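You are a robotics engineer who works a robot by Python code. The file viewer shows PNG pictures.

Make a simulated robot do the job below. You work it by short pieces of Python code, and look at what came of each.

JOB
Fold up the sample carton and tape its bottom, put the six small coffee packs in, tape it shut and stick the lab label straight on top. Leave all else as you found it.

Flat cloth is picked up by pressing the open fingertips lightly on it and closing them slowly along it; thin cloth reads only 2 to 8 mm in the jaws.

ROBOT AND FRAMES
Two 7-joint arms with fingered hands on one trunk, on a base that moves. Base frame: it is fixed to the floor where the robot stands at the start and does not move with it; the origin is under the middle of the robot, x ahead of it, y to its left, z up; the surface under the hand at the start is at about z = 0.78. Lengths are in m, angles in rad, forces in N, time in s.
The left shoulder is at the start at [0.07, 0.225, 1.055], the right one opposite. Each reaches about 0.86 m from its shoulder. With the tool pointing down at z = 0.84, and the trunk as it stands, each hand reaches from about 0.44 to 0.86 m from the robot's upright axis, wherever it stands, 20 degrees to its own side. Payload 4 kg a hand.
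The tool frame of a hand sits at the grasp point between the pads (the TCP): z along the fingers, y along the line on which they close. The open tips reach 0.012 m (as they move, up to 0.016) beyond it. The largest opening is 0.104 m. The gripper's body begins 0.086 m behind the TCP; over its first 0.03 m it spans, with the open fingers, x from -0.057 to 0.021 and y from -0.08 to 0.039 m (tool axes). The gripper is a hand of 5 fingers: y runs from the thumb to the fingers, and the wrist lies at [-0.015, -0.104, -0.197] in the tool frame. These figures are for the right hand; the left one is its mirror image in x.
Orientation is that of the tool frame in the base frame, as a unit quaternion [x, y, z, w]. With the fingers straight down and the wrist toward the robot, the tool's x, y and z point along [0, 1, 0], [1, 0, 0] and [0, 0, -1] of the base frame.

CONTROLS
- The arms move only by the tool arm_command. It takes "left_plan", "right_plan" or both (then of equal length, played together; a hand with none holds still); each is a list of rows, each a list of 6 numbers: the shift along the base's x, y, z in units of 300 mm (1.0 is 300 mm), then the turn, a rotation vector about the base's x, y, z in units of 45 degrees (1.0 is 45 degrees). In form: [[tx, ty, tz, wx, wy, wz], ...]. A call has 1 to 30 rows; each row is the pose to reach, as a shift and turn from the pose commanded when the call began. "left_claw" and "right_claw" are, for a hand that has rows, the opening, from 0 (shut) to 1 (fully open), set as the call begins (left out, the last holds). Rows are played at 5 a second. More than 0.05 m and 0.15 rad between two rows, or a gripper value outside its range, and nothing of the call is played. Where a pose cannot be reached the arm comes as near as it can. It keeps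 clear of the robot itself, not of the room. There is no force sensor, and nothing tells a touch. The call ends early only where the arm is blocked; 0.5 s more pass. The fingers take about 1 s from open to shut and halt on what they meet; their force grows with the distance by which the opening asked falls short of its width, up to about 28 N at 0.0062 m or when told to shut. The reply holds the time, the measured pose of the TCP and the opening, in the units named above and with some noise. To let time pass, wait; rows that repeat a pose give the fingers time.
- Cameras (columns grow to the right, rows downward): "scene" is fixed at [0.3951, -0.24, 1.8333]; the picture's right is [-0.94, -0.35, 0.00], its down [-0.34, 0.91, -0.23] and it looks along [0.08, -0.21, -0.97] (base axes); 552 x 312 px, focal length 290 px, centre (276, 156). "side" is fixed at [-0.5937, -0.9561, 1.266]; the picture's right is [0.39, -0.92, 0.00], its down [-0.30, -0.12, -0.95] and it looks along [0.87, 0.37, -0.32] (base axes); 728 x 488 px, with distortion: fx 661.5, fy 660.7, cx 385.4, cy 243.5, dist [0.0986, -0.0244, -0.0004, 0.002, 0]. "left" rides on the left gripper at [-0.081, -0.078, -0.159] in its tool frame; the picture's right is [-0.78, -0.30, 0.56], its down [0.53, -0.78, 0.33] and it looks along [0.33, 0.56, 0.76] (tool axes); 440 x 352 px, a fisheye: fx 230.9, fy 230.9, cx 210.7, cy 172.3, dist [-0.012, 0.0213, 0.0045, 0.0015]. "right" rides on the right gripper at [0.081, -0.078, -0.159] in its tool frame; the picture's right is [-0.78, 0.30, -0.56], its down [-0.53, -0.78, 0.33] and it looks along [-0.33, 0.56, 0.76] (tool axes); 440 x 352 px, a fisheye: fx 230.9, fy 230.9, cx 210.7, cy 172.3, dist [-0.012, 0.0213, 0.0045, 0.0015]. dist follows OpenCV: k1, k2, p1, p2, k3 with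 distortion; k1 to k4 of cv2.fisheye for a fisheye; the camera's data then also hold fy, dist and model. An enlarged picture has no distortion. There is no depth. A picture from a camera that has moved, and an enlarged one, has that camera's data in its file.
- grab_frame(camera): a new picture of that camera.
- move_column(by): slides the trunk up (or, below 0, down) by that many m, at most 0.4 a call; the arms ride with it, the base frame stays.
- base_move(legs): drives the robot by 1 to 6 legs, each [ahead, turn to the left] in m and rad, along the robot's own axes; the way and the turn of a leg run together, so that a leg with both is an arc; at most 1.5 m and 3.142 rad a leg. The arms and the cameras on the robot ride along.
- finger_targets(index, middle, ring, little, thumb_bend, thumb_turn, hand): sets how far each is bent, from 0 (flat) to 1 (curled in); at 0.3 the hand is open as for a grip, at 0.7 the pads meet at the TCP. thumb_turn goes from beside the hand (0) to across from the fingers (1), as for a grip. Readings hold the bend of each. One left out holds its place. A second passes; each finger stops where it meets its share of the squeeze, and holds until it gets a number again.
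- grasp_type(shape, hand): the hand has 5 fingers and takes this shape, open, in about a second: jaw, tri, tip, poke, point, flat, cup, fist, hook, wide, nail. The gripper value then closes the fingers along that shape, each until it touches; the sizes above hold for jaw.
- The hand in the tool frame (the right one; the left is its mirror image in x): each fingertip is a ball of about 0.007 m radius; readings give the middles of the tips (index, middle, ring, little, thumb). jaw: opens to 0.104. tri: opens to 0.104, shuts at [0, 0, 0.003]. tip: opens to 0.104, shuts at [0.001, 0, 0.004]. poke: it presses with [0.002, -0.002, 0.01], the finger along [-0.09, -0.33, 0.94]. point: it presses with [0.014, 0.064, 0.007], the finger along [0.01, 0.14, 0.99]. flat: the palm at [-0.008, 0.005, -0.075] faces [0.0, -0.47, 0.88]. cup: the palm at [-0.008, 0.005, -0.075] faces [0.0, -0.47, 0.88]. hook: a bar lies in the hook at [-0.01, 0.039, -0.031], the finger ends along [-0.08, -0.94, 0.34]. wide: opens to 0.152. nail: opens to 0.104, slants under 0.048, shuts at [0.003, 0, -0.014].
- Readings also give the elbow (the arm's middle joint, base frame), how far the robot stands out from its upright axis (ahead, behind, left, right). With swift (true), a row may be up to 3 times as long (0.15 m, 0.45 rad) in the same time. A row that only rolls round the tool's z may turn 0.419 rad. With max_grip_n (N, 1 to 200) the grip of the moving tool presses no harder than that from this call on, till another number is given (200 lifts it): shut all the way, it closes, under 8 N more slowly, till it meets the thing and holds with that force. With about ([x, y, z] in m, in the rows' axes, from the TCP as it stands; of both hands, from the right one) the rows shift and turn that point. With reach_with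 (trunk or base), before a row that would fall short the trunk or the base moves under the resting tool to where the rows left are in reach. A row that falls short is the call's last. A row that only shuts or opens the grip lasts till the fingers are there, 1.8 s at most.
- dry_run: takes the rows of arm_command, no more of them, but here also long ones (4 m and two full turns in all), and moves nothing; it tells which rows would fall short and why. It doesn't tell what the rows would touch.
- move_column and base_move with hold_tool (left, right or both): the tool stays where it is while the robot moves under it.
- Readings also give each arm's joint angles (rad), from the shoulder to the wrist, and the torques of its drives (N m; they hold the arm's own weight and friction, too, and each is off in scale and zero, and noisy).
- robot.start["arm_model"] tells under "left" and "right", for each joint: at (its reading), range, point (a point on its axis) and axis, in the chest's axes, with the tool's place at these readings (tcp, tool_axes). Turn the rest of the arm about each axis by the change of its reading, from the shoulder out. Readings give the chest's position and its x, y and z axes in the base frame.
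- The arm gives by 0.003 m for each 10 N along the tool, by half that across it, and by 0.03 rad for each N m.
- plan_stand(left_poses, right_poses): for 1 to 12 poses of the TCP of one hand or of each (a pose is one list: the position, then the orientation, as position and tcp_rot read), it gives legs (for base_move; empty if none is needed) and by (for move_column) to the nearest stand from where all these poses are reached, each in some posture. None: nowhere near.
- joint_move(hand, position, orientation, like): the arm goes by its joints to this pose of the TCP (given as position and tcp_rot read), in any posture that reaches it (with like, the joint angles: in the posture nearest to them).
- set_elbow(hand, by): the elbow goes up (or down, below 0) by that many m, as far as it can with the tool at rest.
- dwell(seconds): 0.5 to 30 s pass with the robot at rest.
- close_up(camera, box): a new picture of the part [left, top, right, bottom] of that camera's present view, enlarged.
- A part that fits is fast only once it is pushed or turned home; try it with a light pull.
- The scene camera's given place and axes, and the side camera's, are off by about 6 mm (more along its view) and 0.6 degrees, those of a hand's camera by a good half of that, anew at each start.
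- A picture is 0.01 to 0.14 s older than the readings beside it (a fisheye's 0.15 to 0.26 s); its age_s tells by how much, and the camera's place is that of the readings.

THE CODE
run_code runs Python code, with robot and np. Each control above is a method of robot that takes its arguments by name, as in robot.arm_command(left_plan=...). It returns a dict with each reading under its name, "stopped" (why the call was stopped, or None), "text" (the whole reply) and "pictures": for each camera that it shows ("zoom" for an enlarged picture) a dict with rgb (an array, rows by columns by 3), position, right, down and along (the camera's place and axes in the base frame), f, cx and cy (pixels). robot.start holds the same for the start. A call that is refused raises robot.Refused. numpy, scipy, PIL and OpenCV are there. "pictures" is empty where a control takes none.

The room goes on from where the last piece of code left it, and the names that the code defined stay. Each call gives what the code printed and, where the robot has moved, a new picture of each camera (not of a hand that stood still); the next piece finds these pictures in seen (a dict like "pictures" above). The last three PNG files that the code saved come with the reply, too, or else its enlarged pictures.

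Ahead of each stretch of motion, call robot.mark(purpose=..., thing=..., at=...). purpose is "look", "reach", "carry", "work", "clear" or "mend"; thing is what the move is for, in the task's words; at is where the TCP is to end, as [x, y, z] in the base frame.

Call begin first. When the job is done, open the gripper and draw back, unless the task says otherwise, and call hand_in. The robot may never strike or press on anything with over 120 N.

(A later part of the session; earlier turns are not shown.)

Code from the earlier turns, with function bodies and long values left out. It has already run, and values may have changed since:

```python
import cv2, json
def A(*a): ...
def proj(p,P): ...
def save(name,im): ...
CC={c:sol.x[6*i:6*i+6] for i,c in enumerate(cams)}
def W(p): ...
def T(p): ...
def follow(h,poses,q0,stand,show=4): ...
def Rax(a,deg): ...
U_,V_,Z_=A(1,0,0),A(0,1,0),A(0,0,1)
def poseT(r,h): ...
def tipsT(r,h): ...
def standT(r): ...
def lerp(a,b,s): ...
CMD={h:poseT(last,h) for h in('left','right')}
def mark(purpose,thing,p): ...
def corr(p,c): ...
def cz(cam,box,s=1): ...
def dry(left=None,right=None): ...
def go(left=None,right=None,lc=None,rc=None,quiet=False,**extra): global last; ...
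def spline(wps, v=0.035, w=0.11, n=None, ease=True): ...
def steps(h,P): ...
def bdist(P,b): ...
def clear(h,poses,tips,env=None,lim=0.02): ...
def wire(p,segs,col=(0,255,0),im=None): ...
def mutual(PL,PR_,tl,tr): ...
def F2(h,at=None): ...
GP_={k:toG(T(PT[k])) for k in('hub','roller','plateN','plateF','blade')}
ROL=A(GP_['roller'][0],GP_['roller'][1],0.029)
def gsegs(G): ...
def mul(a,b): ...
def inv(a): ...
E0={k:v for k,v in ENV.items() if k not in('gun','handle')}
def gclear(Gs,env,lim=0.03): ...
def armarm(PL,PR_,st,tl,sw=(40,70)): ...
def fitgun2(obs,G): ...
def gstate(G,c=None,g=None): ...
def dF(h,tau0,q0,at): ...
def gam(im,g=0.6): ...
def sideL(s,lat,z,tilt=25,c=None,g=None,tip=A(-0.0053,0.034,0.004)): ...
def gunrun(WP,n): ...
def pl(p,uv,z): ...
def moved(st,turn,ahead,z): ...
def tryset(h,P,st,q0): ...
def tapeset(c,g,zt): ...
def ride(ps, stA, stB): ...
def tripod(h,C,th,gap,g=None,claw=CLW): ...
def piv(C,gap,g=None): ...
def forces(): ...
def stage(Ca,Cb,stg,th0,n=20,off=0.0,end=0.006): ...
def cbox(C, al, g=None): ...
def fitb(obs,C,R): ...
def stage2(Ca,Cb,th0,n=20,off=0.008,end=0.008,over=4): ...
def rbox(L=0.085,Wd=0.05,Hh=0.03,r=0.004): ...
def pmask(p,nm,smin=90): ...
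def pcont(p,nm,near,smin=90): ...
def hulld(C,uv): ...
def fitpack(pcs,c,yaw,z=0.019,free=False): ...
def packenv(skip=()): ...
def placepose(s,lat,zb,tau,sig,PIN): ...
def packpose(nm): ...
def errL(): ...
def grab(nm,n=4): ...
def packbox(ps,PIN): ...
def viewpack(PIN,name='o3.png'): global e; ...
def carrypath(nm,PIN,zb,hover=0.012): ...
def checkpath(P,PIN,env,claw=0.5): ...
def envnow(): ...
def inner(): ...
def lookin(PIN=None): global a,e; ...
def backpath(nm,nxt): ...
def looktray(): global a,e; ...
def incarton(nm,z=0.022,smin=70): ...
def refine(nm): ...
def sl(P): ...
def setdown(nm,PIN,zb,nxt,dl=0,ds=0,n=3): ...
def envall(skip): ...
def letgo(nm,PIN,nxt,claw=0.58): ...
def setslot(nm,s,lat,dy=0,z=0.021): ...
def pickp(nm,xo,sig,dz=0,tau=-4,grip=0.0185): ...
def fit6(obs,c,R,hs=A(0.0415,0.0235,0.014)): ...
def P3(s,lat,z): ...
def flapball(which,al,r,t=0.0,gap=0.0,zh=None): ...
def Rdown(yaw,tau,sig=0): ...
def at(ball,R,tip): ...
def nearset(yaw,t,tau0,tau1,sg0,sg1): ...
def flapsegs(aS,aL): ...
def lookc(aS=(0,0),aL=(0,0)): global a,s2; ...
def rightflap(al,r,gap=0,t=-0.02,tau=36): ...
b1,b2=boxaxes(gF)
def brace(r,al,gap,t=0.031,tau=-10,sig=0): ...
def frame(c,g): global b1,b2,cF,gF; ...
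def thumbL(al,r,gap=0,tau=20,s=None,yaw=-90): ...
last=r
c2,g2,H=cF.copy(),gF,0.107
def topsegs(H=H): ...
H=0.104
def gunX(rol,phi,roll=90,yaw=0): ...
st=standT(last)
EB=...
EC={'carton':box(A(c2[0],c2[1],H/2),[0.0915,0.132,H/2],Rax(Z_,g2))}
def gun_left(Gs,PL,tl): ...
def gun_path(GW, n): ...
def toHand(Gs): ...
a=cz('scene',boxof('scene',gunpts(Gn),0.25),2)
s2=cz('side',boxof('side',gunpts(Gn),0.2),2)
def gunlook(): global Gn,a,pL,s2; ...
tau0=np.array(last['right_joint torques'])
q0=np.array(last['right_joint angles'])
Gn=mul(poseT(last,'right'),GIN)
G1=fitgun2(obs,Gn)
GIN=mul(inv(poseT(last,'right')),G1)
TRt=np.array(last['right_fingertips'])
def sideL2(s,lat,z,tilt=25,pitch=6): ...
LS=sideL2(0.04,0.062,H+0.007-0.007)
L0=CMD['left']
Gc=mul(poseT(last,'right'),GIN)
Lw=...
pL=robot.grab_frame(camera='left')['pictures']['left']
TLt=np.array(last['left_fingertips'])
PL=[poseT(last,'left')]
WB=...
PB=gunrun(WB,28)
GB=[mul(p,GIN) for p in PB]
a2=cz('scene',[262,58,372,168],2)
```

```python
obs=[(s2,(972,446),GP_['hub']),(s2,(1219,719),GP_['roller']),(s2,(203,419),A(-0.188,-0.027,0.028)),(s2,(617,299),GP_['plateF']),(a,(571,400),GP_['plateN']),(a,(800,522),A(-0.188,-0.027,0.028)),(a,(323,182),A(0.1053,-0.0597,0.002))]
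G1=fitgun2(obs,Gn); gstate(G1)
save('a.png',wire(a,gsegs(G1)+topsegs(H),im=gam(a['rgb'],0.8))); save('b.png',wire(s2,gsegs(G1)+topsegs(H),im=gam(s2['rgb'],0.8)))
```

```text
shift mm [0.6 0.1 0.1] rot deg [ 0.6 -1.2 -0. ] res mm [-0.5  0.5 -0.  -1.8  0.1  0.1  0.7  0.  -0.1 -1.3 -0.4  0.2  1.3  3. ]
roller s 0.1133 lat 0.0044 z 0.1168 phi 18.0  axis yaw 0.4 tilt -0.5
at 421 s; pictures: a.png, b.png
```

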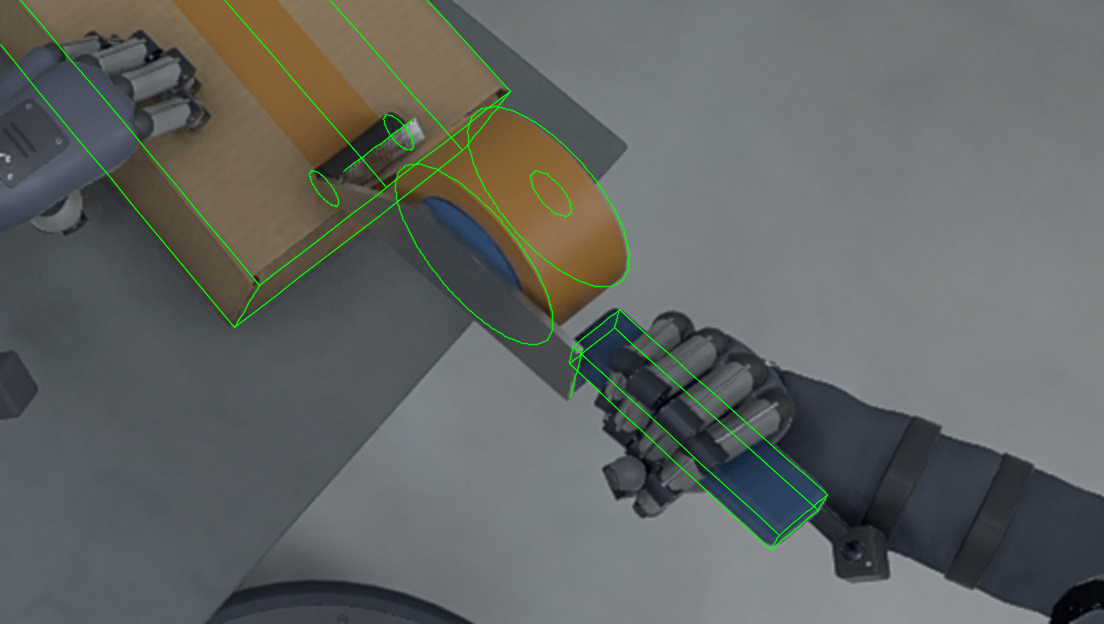

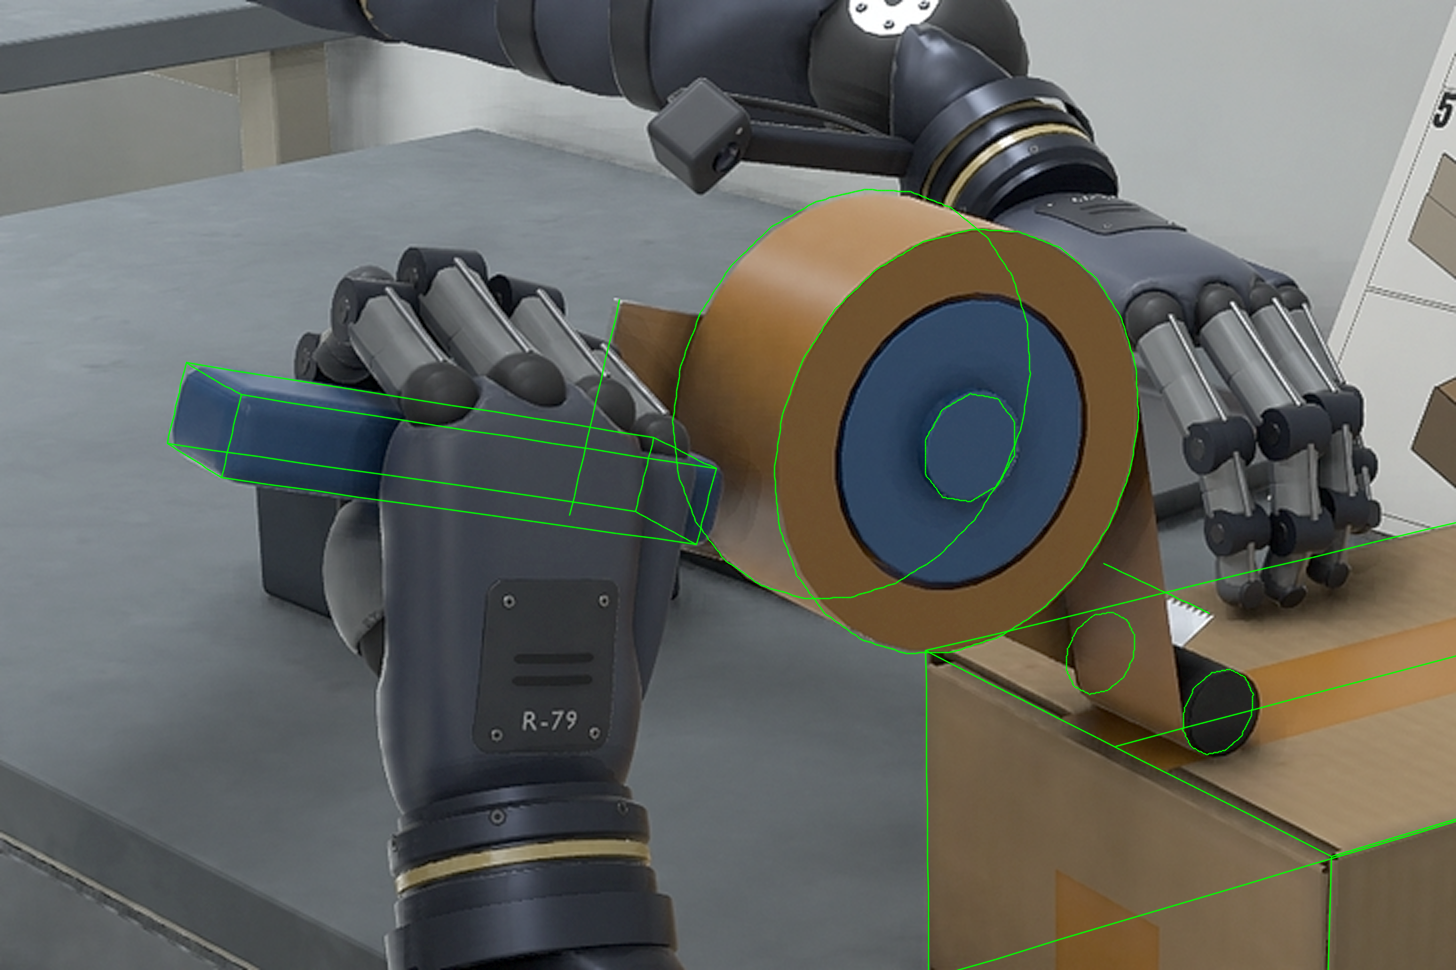

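```python
PB=gunrun([(0.116,0.108,20,0.002),(0.134,0.108,20,0.0),(0.143,0.106,20,-0.001),(0.1455,0.101,20,-0.001)],6)
mark('work','tape over the near edge',PB[-1][0])
go(right=PB)
def noselook():
    global a,s2,Gn
    Gn=mul(poseT(last,'right'),GIN); gstate(Gn)
    a=cz('scene',[310,110,375,165],2); s2=cz('side',[345,215,455,345],2)
    save('a.png',wire(a,gsegs(Gn)+topsegs(H),im=gam(a['rgb'],0.8))); save('b.png',wire(s2,gsegs(Gn),im=gam(s2['rgb'],0.7)))
noselook(); tau1=np.array(last['right_joint torques']); q1=np.array(last['right_joint angles']); print(dF('right',tau0,q0,Gn[0]+Gn[1].apply(ROL)))
```

```text
t 424.1 stopped None stand [-0.254  0.432 -0.382  0.466]
left p [0.2002 0.2476 0.1008] dp [-0.5 -0.4  8.8] dR [-1.3 -0.2 -0.2] w 0.0628 jaw [0.46, 0.46, 0.46, 0.47, 0.46, 1.0] 
   q [0.789, 0.642, -1.208, 1.604, 1.866, -0.599, -0.953] tau [9.15, 5.26, 3.08, 1.31, -0.64, 0.04, -0.07] elbow [0.15 0.71 0.28]
right p [-0.1208  0.2577  0.2345] dp [-0.3  0.  -0.1] dR [-0.2 -0.1 -0. ] w 0.0205 fingers [0.85, 0.93, 0.91, 0.89, 0.76, 1.0] 
   q [-0.429, 0.604, -0.503, 1.812, -0.119, 1.606, 1.141] tau [0.89, 6.48, 2.97, 8.16, 0.49, 0.7, -0.22] elbow [-0.43  0.07  0.21]
roller s 0.1457 lat -0.0014 z 0.1013 phi 19.9  axis yaw 0.0 tilt 0.1
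('F(b1,b2,z)', array([-4.5,  1.4,  2.3]), array([3.3, 0.7, 0.7]))
at 424 s; pictures: scene, right, side, a.png, b.png
```

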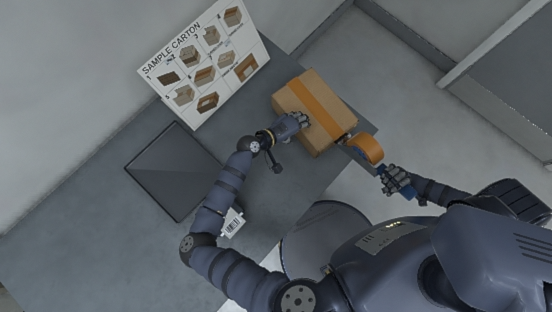

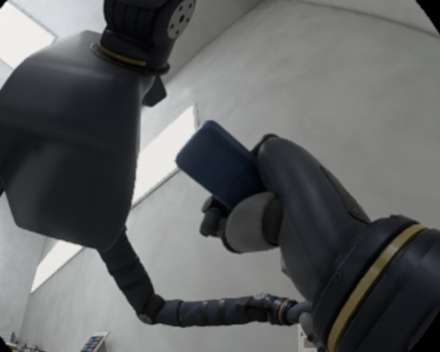

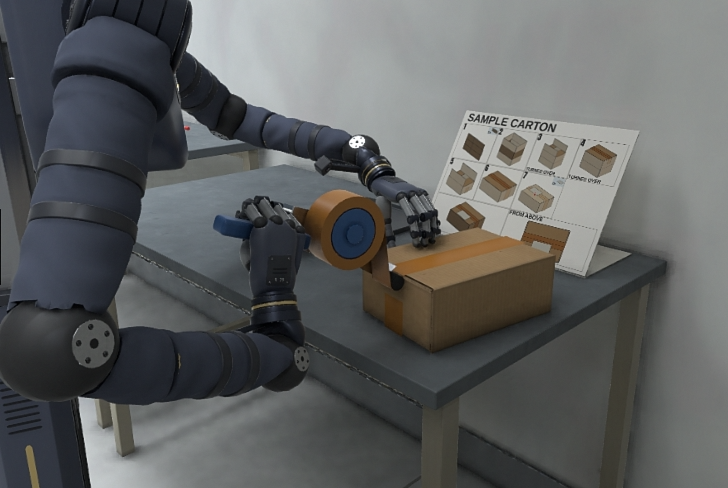

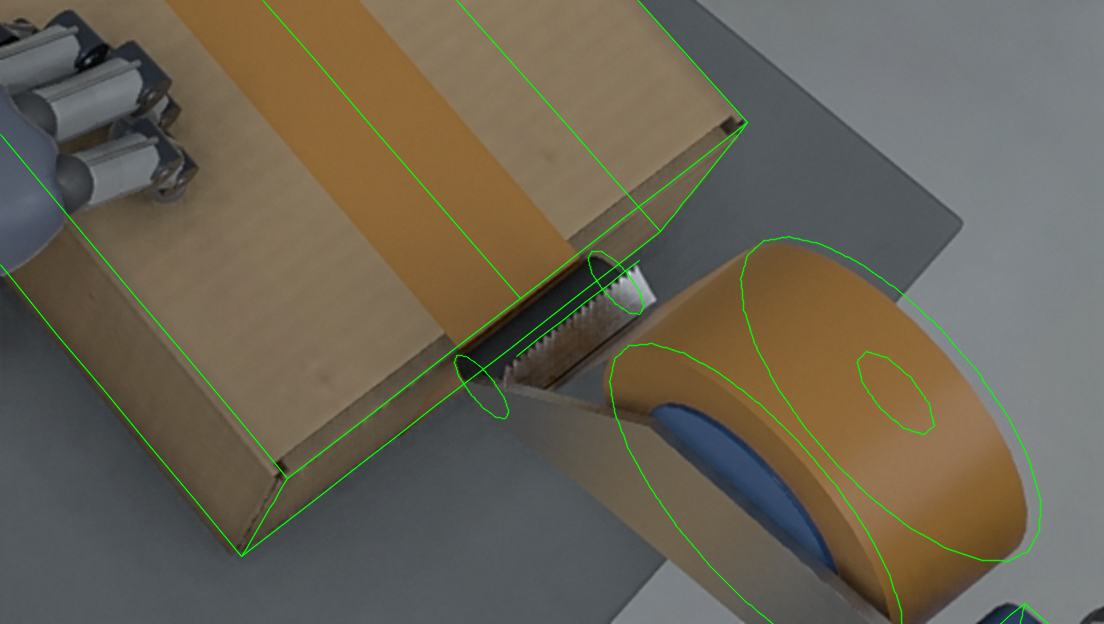

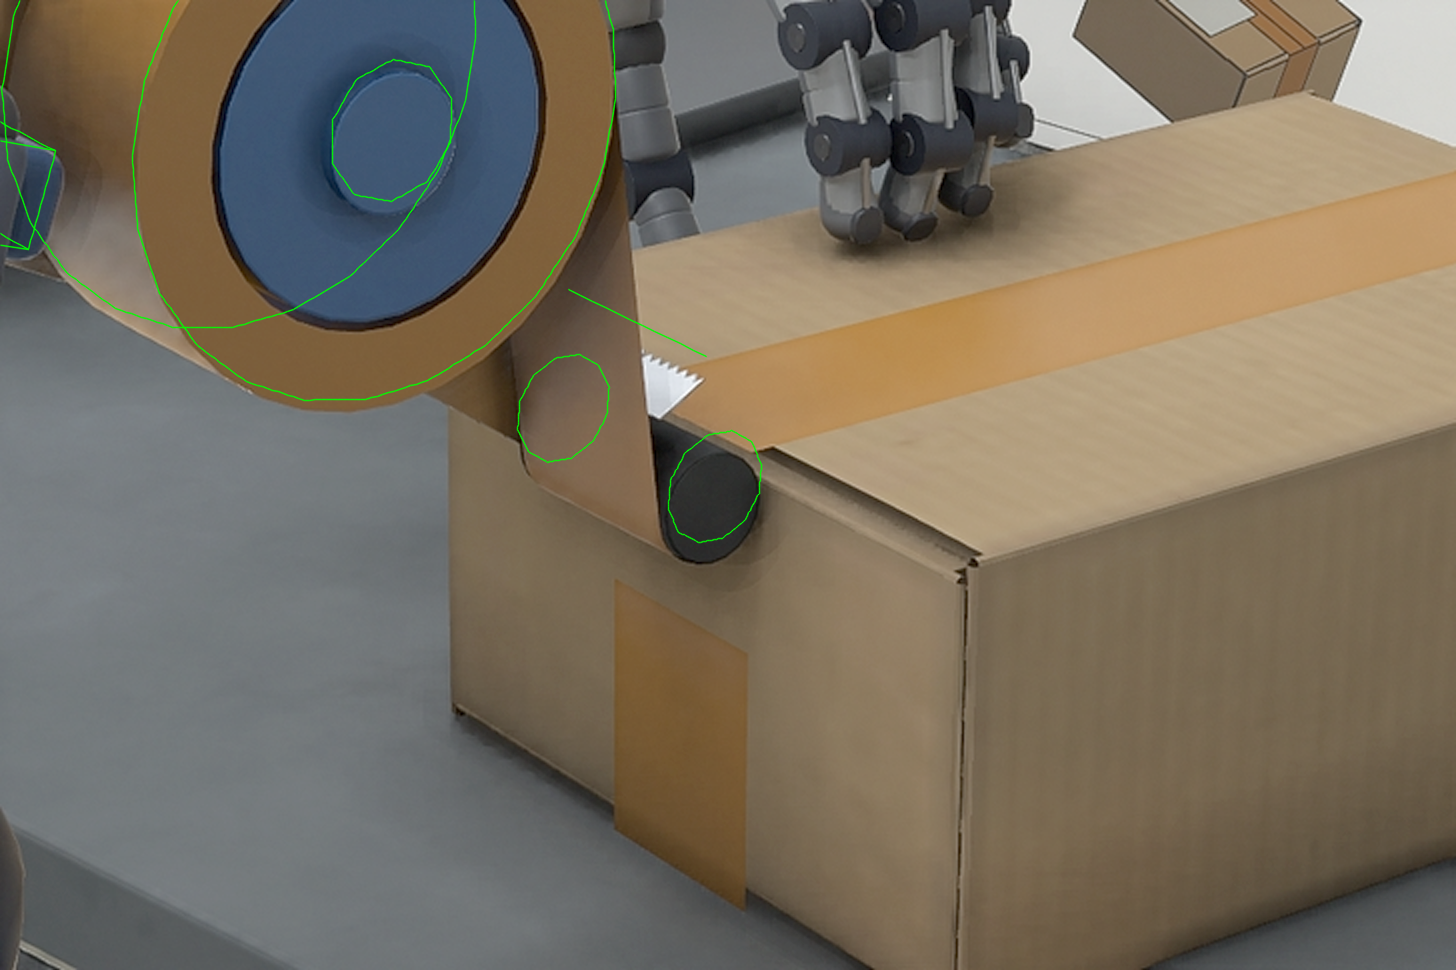

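```python
PB=gunrun([(0.1455,0.101,20,-0.001),(0.137,0.101,20,-0.001)],3)+gunrun([(0.137,0.101,20,-0.001),(0.135,0.088,20,-0.001),(0.134,0.066,20,-0.001)],10)
q,w_,out=follow('right',PB[-1:],last['right_joint angles'],standT(last),show=1); clear('right',PB,TRt,{**E0,**EB,**EC},0.04)
mark('work','tape tail on the near wall',PB[-1][0])
go(right=PB)
noselook(); print(dF('right',tau1,q1,Gn[0]+Gn[1].apply(ROL)))
pL=robot.close_up(camera='left',box=[250,80,400,260])['pictures']['zoom']; save('c.png',gam(pL['rgb'],0.7))
```

```text
right 0 err 0.0000 [-0.35  0.56 -0.55  1.66 -0.12  1.68  1.13] mrg 0.33 elbow [-0.41  0.07  0.19] wrist [-0.15  0.12  0.03]
right clearance {}
t 427.2 stopped None stand [-0.254  0.431 -0.382  0.466]
left p [0.2004 0.2472 0.0993] dp [-0.4 -0.8  7.3] dR [-1.3 -0.3 -0.1] w 0.0628 jaw [0.46, 0.46, 0.46, 0.47, 0.46, 1.0] 
   q [0.789, 0.642, -1.208, 1.602, 1.864, -0.597, -0.951] tau [8.72, 4.87, 2.42, 1.37, -0.42, -0.38, -0.09] elbow [0.15 0.71 0.28]
right p [-0.1101  0.2562  0.1997] dp [-1.   0.3  0.1] dR [-0.   1.1 -0.2] w 0.0205 fingers [0.85, 0.92, 0.91, 0.89, 0.77, 1.0] 
   q [-0.372, 0.555, -0.536, 1.662, -0.129, 1.669, 1.14] tau [2.57, 4.52, 3.97, 7.85, 0.7, 0.5, -0.68] elbow [-0.42  0.07  0.2 ]
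roller s 0.1378 lat -0.0022 z 0.0624 phi 21.1  axis yaw 0.2 tilt 0.2
('F(b1,b2,z)', array([-3.3, -1.2,  0.3]), array([3. , 0.7, 0.6]))
at 427 s; pictures: scene, right, side, a.png, b.png, c.png
```

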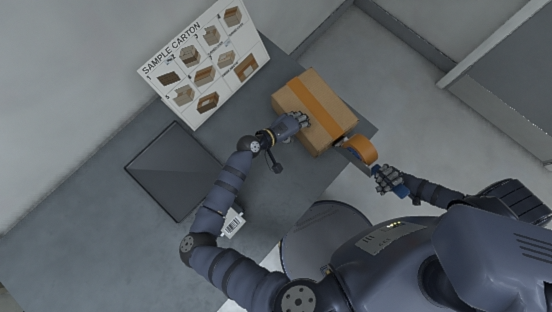

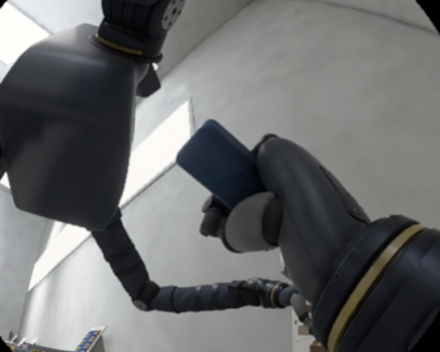

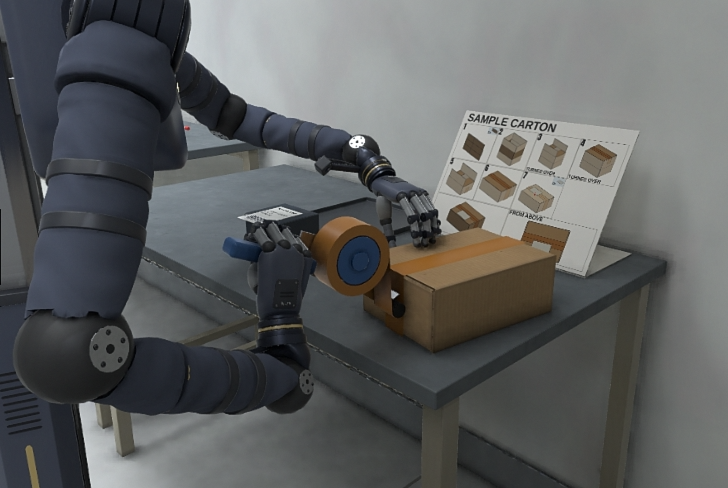

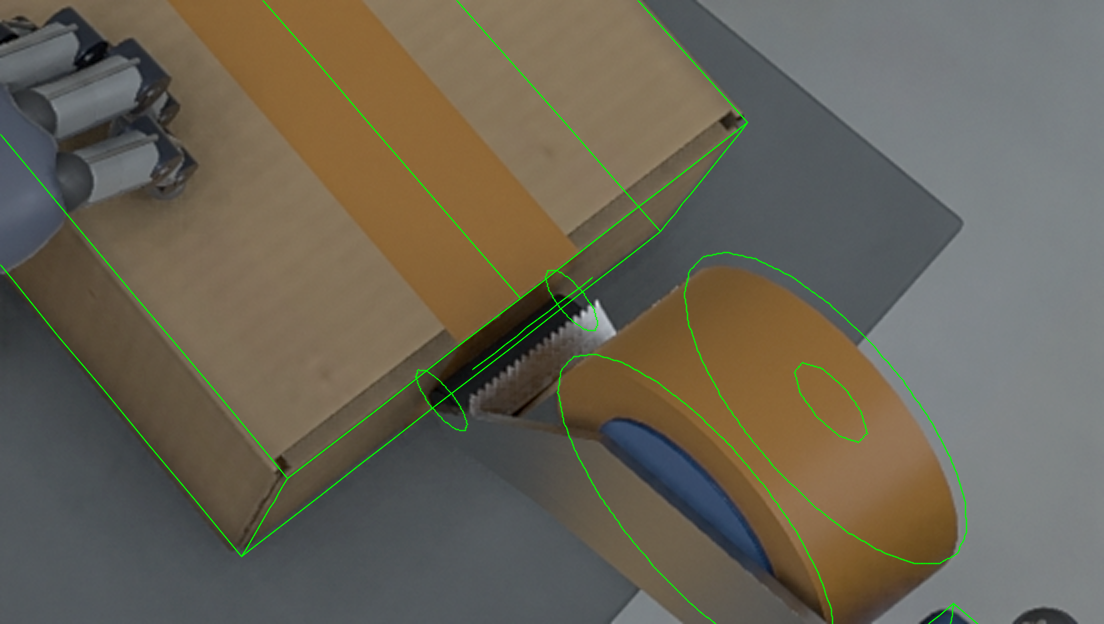

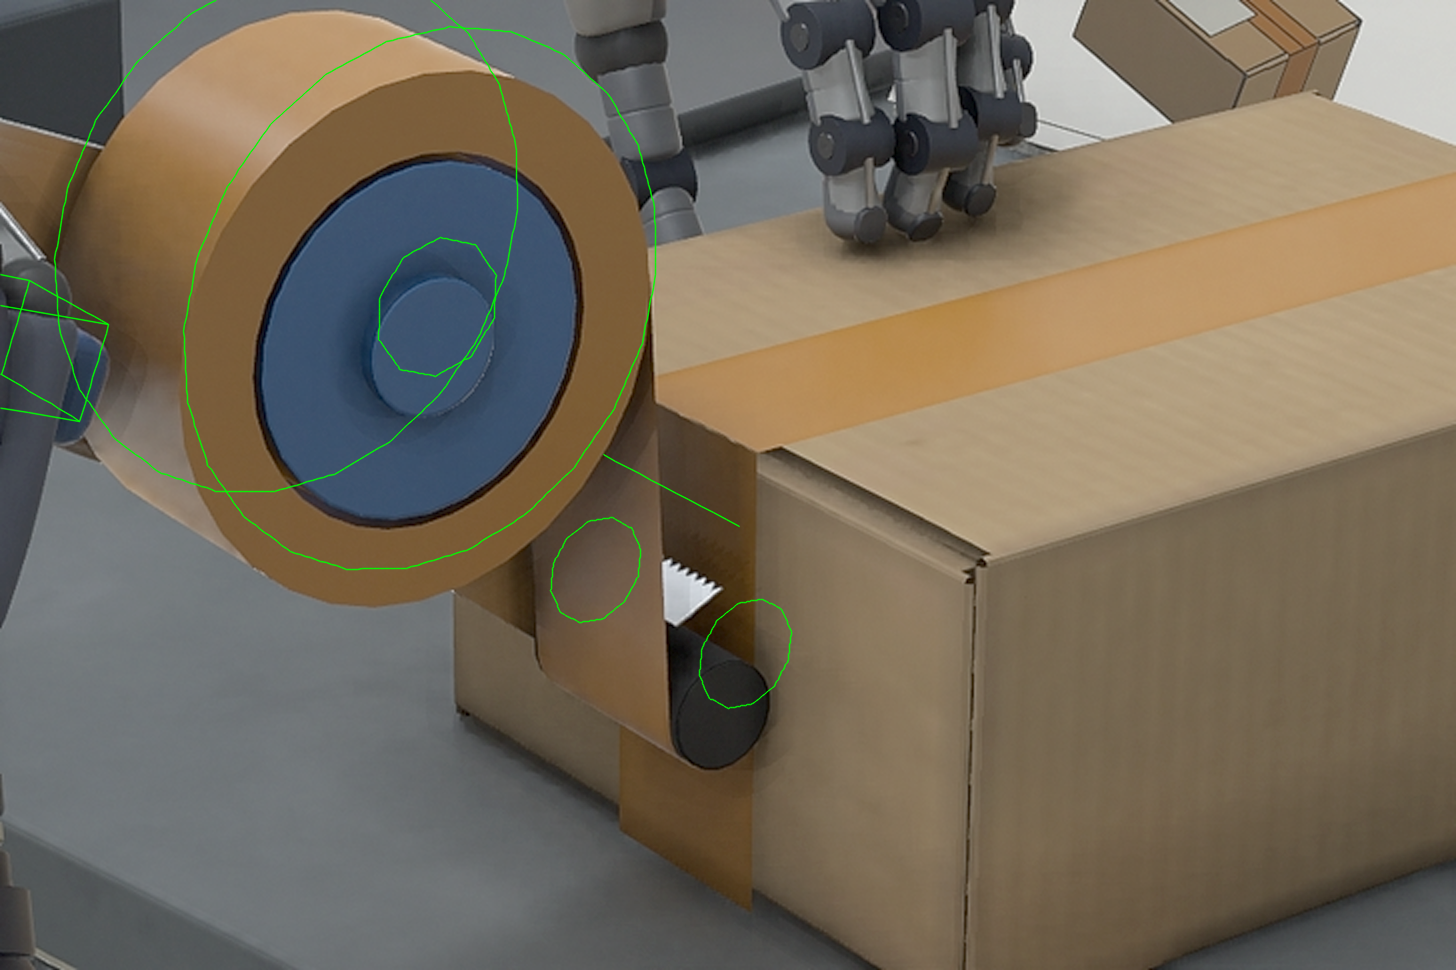

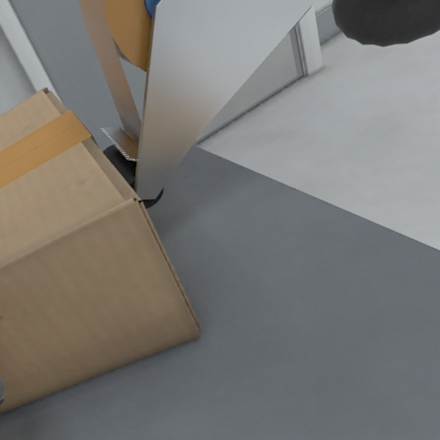

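```python
obs=[(s2,(433,347),GP_['hub']),(s2,(723,714),GP_['roller']),(s2,(722,589),GP_['blade']),(a,(597,300),GP_['blade'])]
G1=fitgun2(obs,Gn); gstate(G1)
GIN_top=GIN; GIN=mul(inv(poseT(last,'right')),G1); Gc=mul(CMD['right'],GIN); gstate(Gc)
r_=Gc[0]+Gc[1].apply(ROL)-A(c2[0],c2[1],0); X=Gc[1].as_matrix()[:,0]; w0=(r_@b1,r_[2],np.degrees(np.arctan2(-X[2],-X@b1)),r_@b2)
WC=[w0,(0.138,0.048,38,-0.001),(0.137,0.047,50,-0.001),(0.136,0.048,61,-0.001)]
PC=gunrun(WC,13); PC+=[PC[-1]]+gunrun([WC[-1],(0.185,0.056,62,-0.001)],5); print(steps('right',PC))
GC=[mul(p,GIN) for p in PC]; gclear(GC,{**E0,**EB}); clear('right',PC,TRt,{**E0,**EB,**EC},0.04); mutual(PL,PC,TLt,TRt)
print([round(float(bdist(g[0][None]+g[1].apply([0,0,0.03]),EC['carton'])[0])-0.0545,4) for g in GC])
q,w_,out=follow('right',PC,last['right_joint angles'],standT(last),show=6)
```

```text
shift mm [ 0.1  0.3 -0.5] rot deg [ 0.8  3.1 -0.6] res mm [ 0.2  0.  -0.1  0.4 -0.1 -0.5  0.1 -0. ]
roller s 0.1444 lat -0.0032 z 0.0508 phi 24.3  axis yaw 0.8 tilt -0.1
roller s 0.1403 lat -0.0020 z 0.0543 phi 23.2  axis yaw 0.6 tilt -0.3
(np.float64(0.0156), 0.062)
gun clearance {}
right clearance {}
hand to hand (0.171, 13)
[0.0371, 0.0343, 0.031, 0.0273, 0.0234, 0.02, 0.0172, 0.0147, 0.0128, 0.0117, 0.011, 0.0107, 0.0106, 0.0106, 0.0126, 0.0166, 0.0224, 0.0288, 0.0338]
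right 0 err 0.0000 [-0.35  0.58 -0.55  1.68 -0.11  1.64  1.15] mrg 0.37 elbow [-0.41  0.07  0.2 ] wrist [-0.15  0.12  0.03]
right 6 err 0.0000 [-0.35  0.72 -0.59  1.94  0.12  1.19  1.24] mrg 0.58 elbow [-0.42  0.03  0.22] wrist [-0.14  0.12  0.1 ]
right 12 err 0.0000 [-0.26  0.79 -0.58  2.11  0.34  0.76  1.3 ] mrg 0.40 elbow [-0.4   0.    0.23] wrist [-0.12  0.11  0.16]
right 18 err 0.0000 [-0.4   0.9  -0.58  2.22  0.42  0.82  1.18] mrg 0.29 elbow [-0.43 -0.01  0.26] wrist [-0.16  0.12  0.17]
at 427 s; pictures: none, as the robot has not moved
```

```python
WC=[w0,(0.138,0.045,38,-0.001),(0.137,0.043,50,-0.001),(0.136,0.044,61,-0.001)]
PC=gunrun(WC,13); PC+=[PC[-1]]+gunrun([WC[-1],(0.180,0.056,62,-0.001)],5)
mark('work','cut the tape',PC[-1][0])
go(right=PC)
noselook()
pL=robot.close_up(camera='left',box=[250,60,420,260])['pictures']['zoom']; save('c.png',gam(pL['rgb'],0.7))
```

```text
t 432.2 stopped None stand [-0.253  0.432 -0.382  0.467]
left p [0.2019 0.247  0.1008] dp [ 1.1 -1.   8.8] dR [-1.4 -0.3  0. ] w 0.0626 jaw [0.46, 0.46, 0.46, 0.47, 0.46, 1.0] 
   q [0.792, 0.641, -1.208, 1.602, 1.862, -0.595, -0.948] tau [7.38, 6.27, 2.03, 1.65, -0.39, -0.89, -0.08] elbow [0.15 0.71 0.28]
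right p [-0.0159  0.2399  0.294 ] dp [-0.9 -0.5 -1.9] dR [-0.2  0.2 -0.1] w 0.0205 fingers [0.85, 0.92, 0.91, 0.89, 0.77, 1.0] 
   q [-0.511, 0.75, -0.405, 2.217, 0.176, 0.759, 1.415] tau [1.57, 6.45, 3.94, 9.42, 0.06, 1.22, -0.27] elbow [-0.45  0.03  0.24]
roller s 0.1816 lat -0.0025 z 0.0541 phi 62.2  axis yaw 0.1 tilt 0.2
at 432 s; pictures: scene, right, side, a.png, b.png, c.png
```

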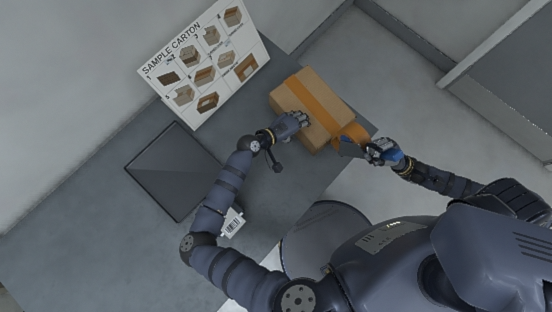

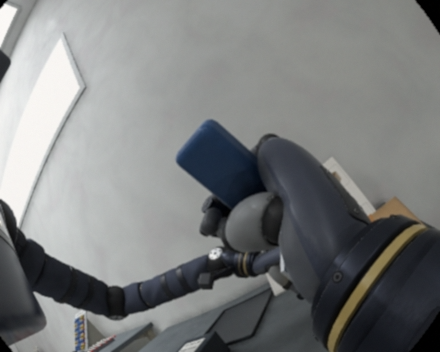

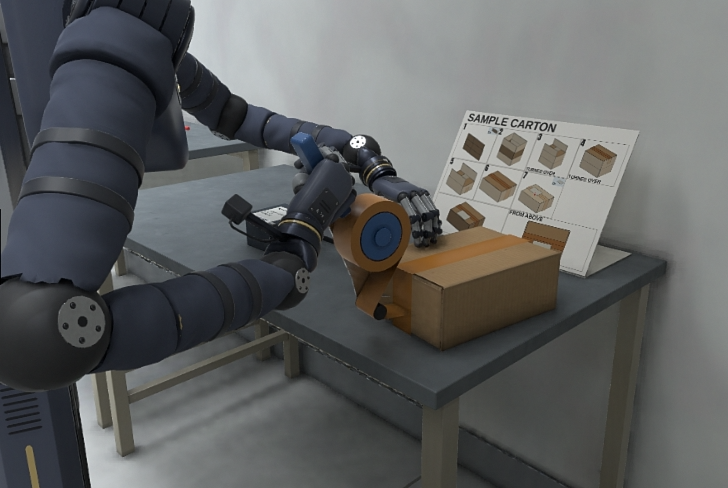

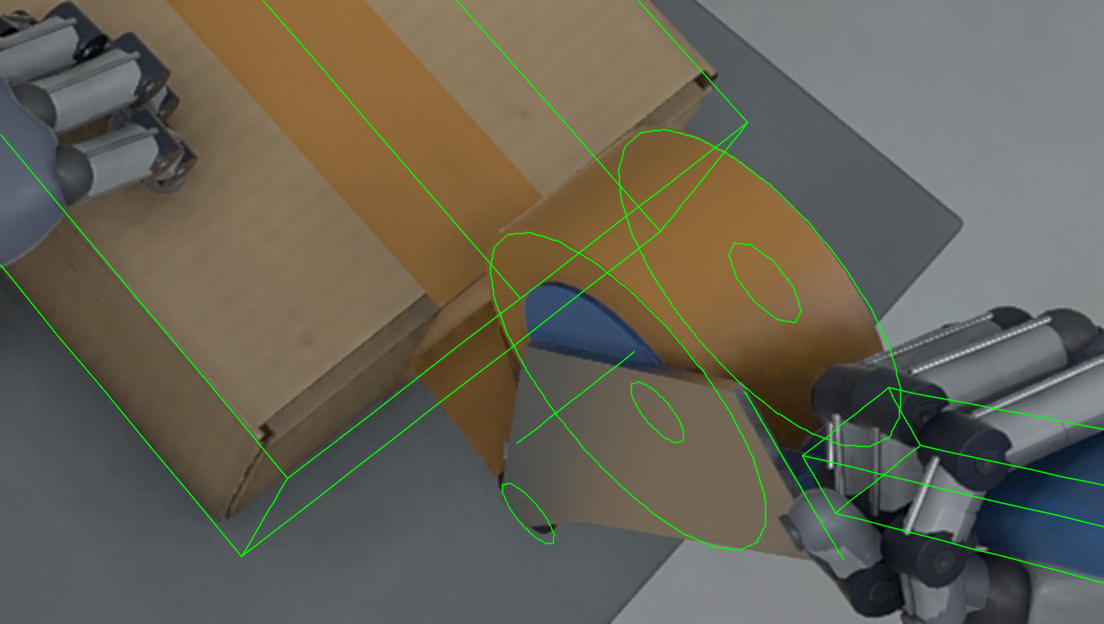

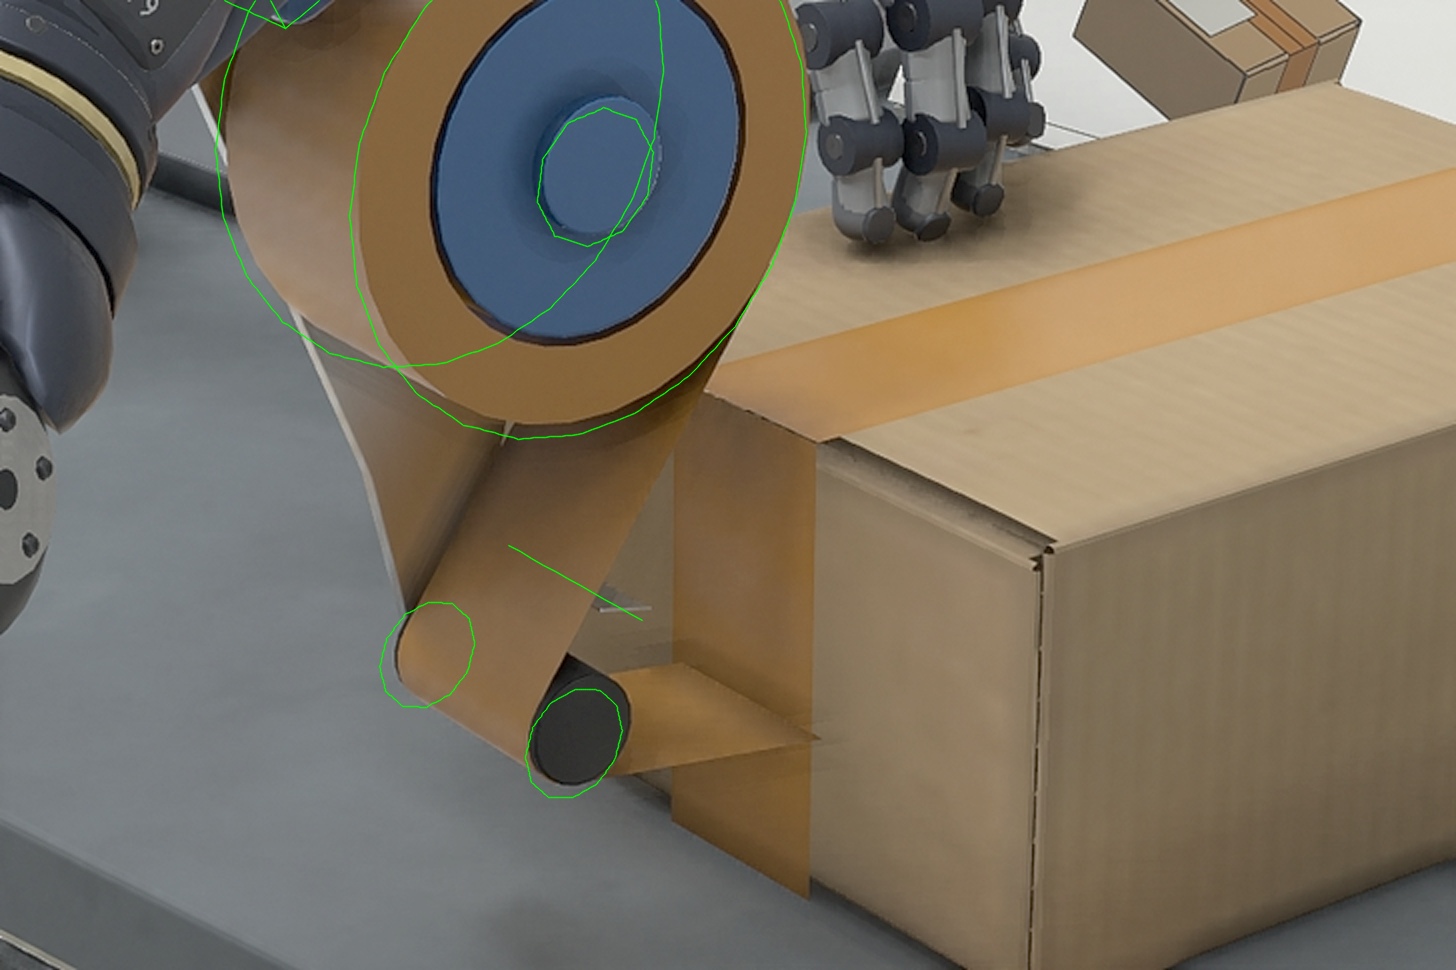

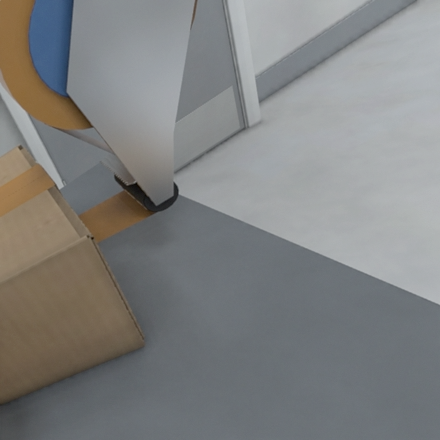

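```python
s2=cz('side',[350,215,575,360],2); a=cz('scene',[258,54,372,168],2)
save('a.png',gam(s2['rgb'],0.7)); save('b.png',gam(a['rgb'],0.7))
f=cz('scene',[278,66,306,94],1); save('c.png',gam(cv2.resize(f['rgb'],None,fx=2,fy=2,interpolation=cv2.INTER_CUBIC),0.7))
```

```text
at 432 s; pictures: a.png, b.png, c.png
```

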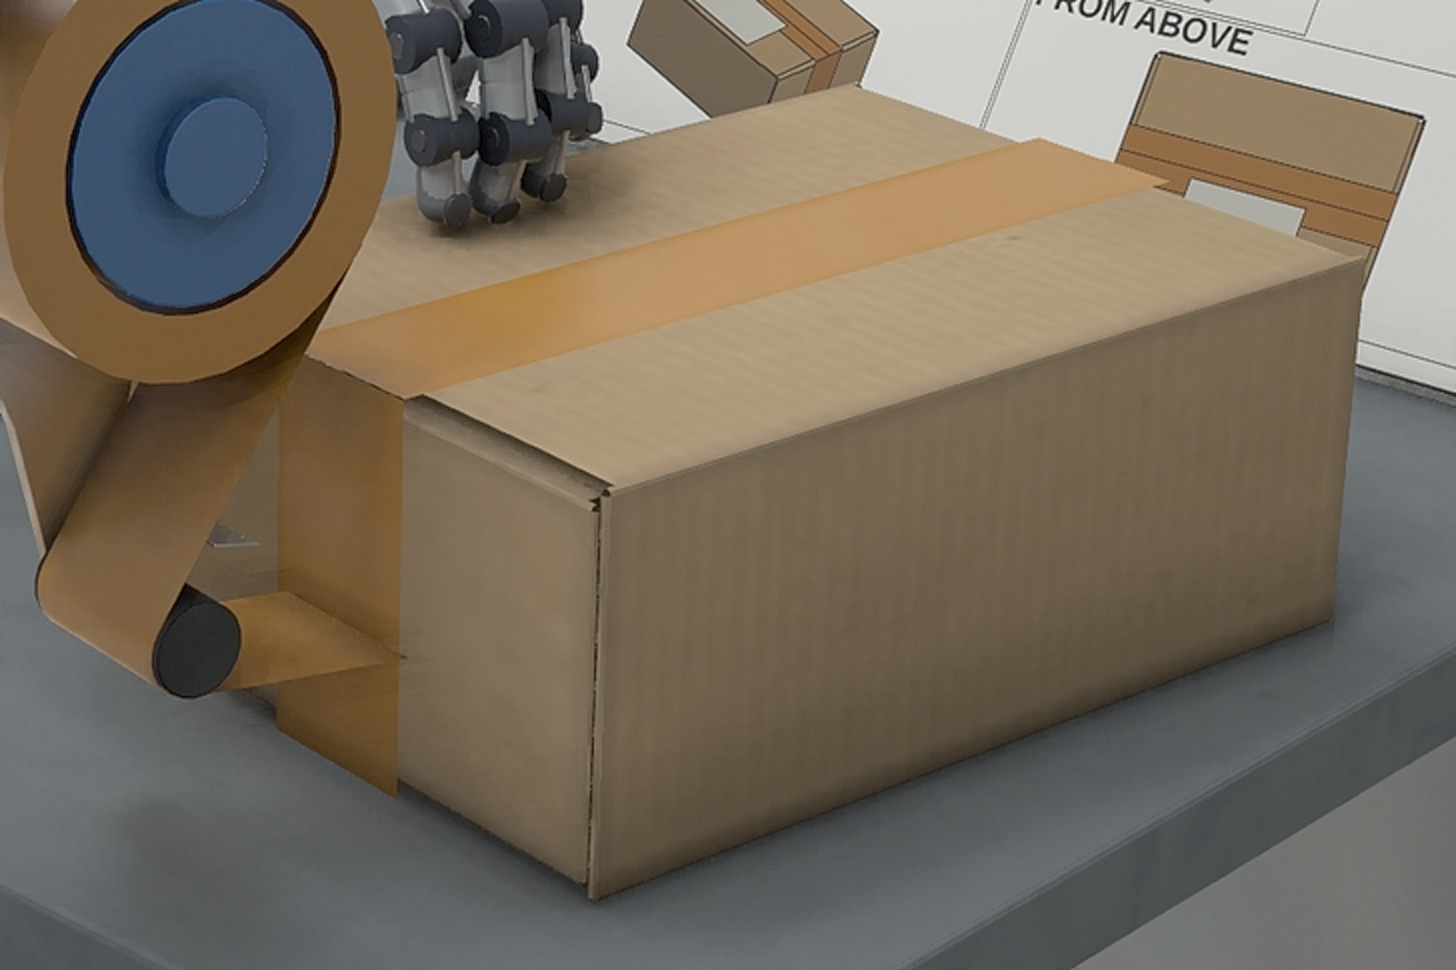

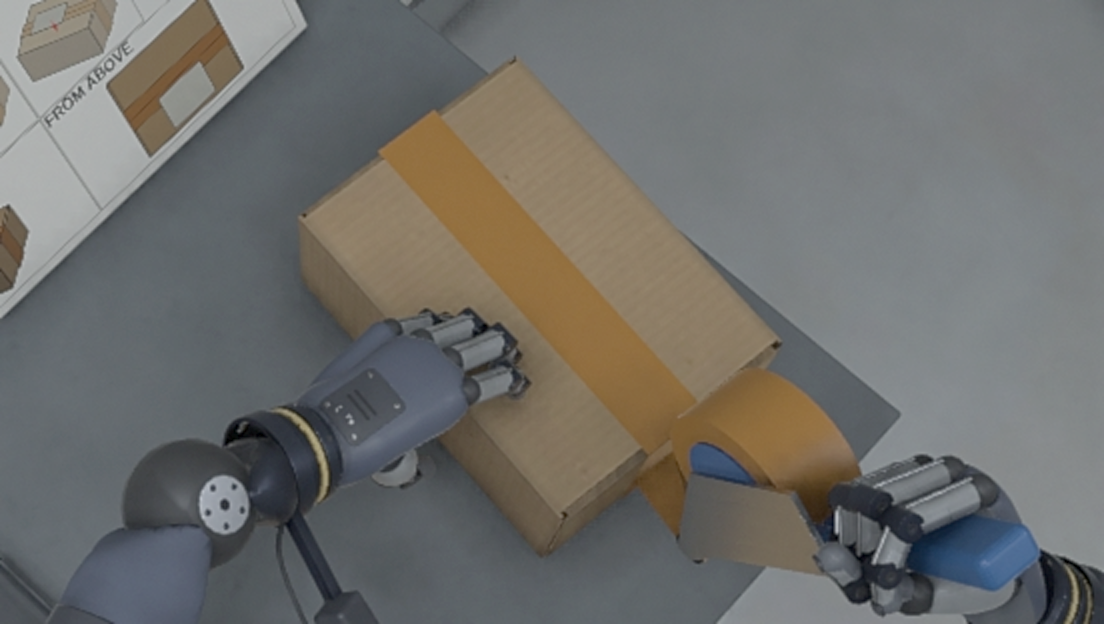

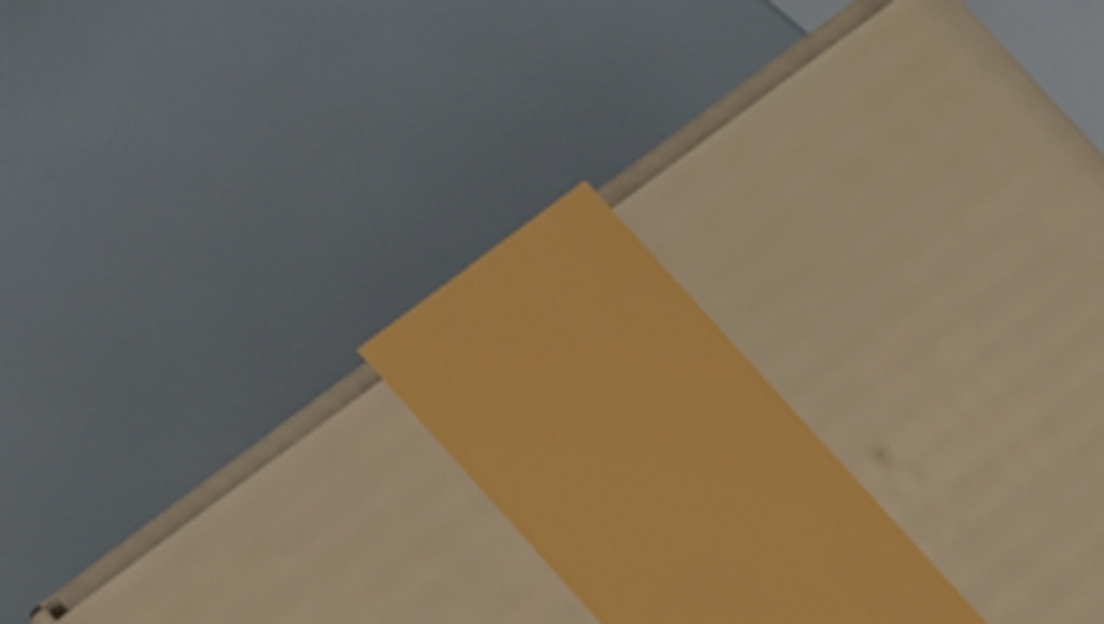

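```python
p=cz('scene',[258,54,372,168],2); Pc=pl(p,(379,153),0.106); uvs=proj(corr(robot.grab_frame(camera='scene')['pictures']['scene'],CC['scene']),W(Pc))[0]; print(Pc,uvs)
ims=[cz('scene',[int(uvs[0])-8,int(uvs[1])-5,int(uvs[0])+8,int(uvs[1])+7],1)['rgb'].astype(float) for _ in range(4)]
save('a.png',gam(cv2.resize(np.mean(ims,0).astype(np.uint8),None,fx=2,fy=2,interpolation=cv2.INTER_CUBIC),0.6))
ims=[cz('side',[520,236,540,250],1)['rgb'].astype(float) for _ in range(4)]
save('b.png',gam(np.mean(ims,0).astype(np.uint8),0.7))
p=cz('side',[385,262,425,292],1); save('c.png',gam(p['rgb'],0.7))
```

```text
[0.3677 0.149  0.106 ] [283.3758  81.9431]
at 432 s; pictures: a.png, b.png, c.png
```

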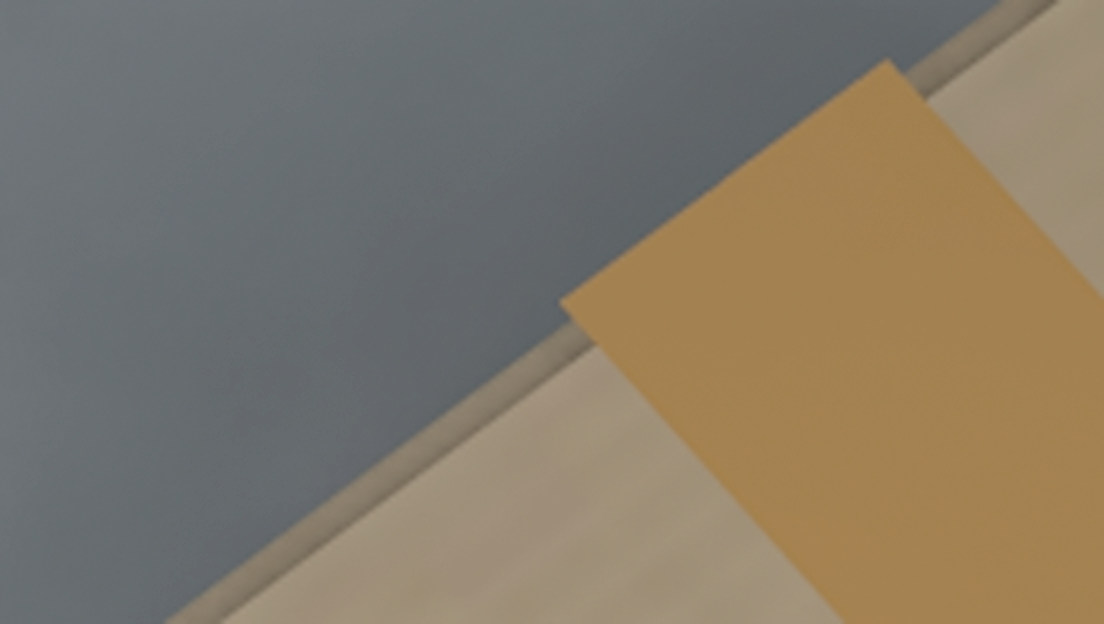

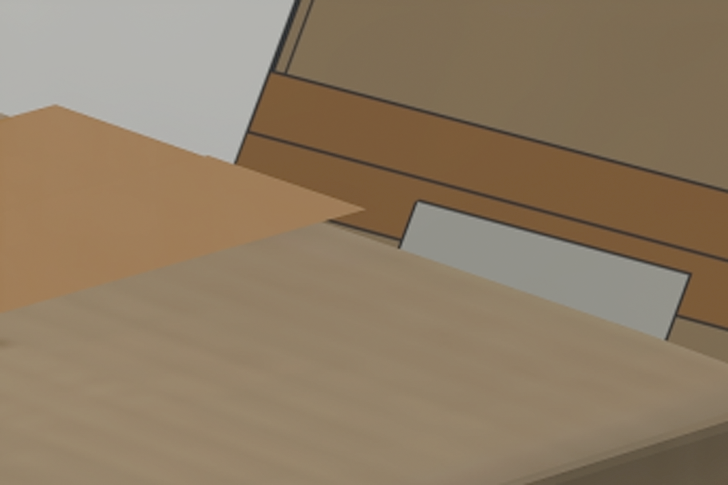

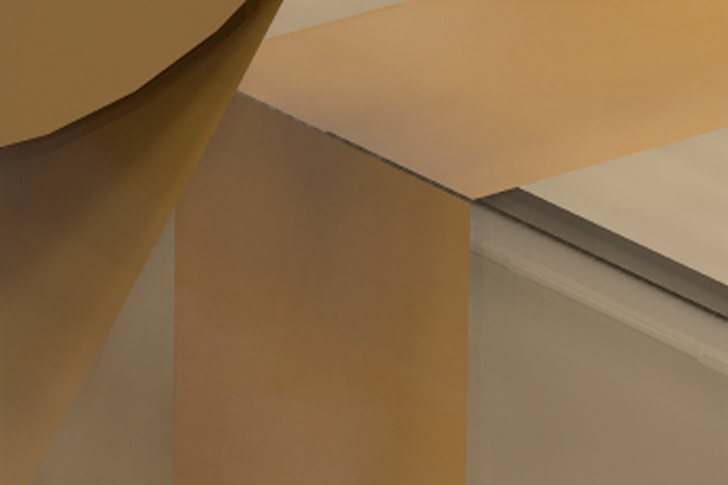

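```python
pL=robot.grab_frame(camera='left')['pictures']['left']
Pn=Pc+b1*0.266; uv=proj(pL,W(Pn))[0]; print(Pn,uv,T(pL['position']),sl(T(pL['position'])))
p=robot.close_up(camera='left',box=[int(uv[0])-28,int(uv[1])-28,int(uv[0])+28,int(uv[1])+28])['pictures']['zoom']; save('a.png',gam(cv2.resize(p['rgb'],None,fx=2,fy=2,interpolation=cv2.INTER_CUBIC),0.7))
save('b.png',cv2.resize(gam(pL['rgb'],0.8),None,fx=2,fy=2))
```

```text
[0.1051 0.1914 0.106 ] [278.7608 123.6467] [0.1541 0.3974 0.2138] (-0.1048, 0.2384)
at 432 s; pictures: a.png, b.png
```

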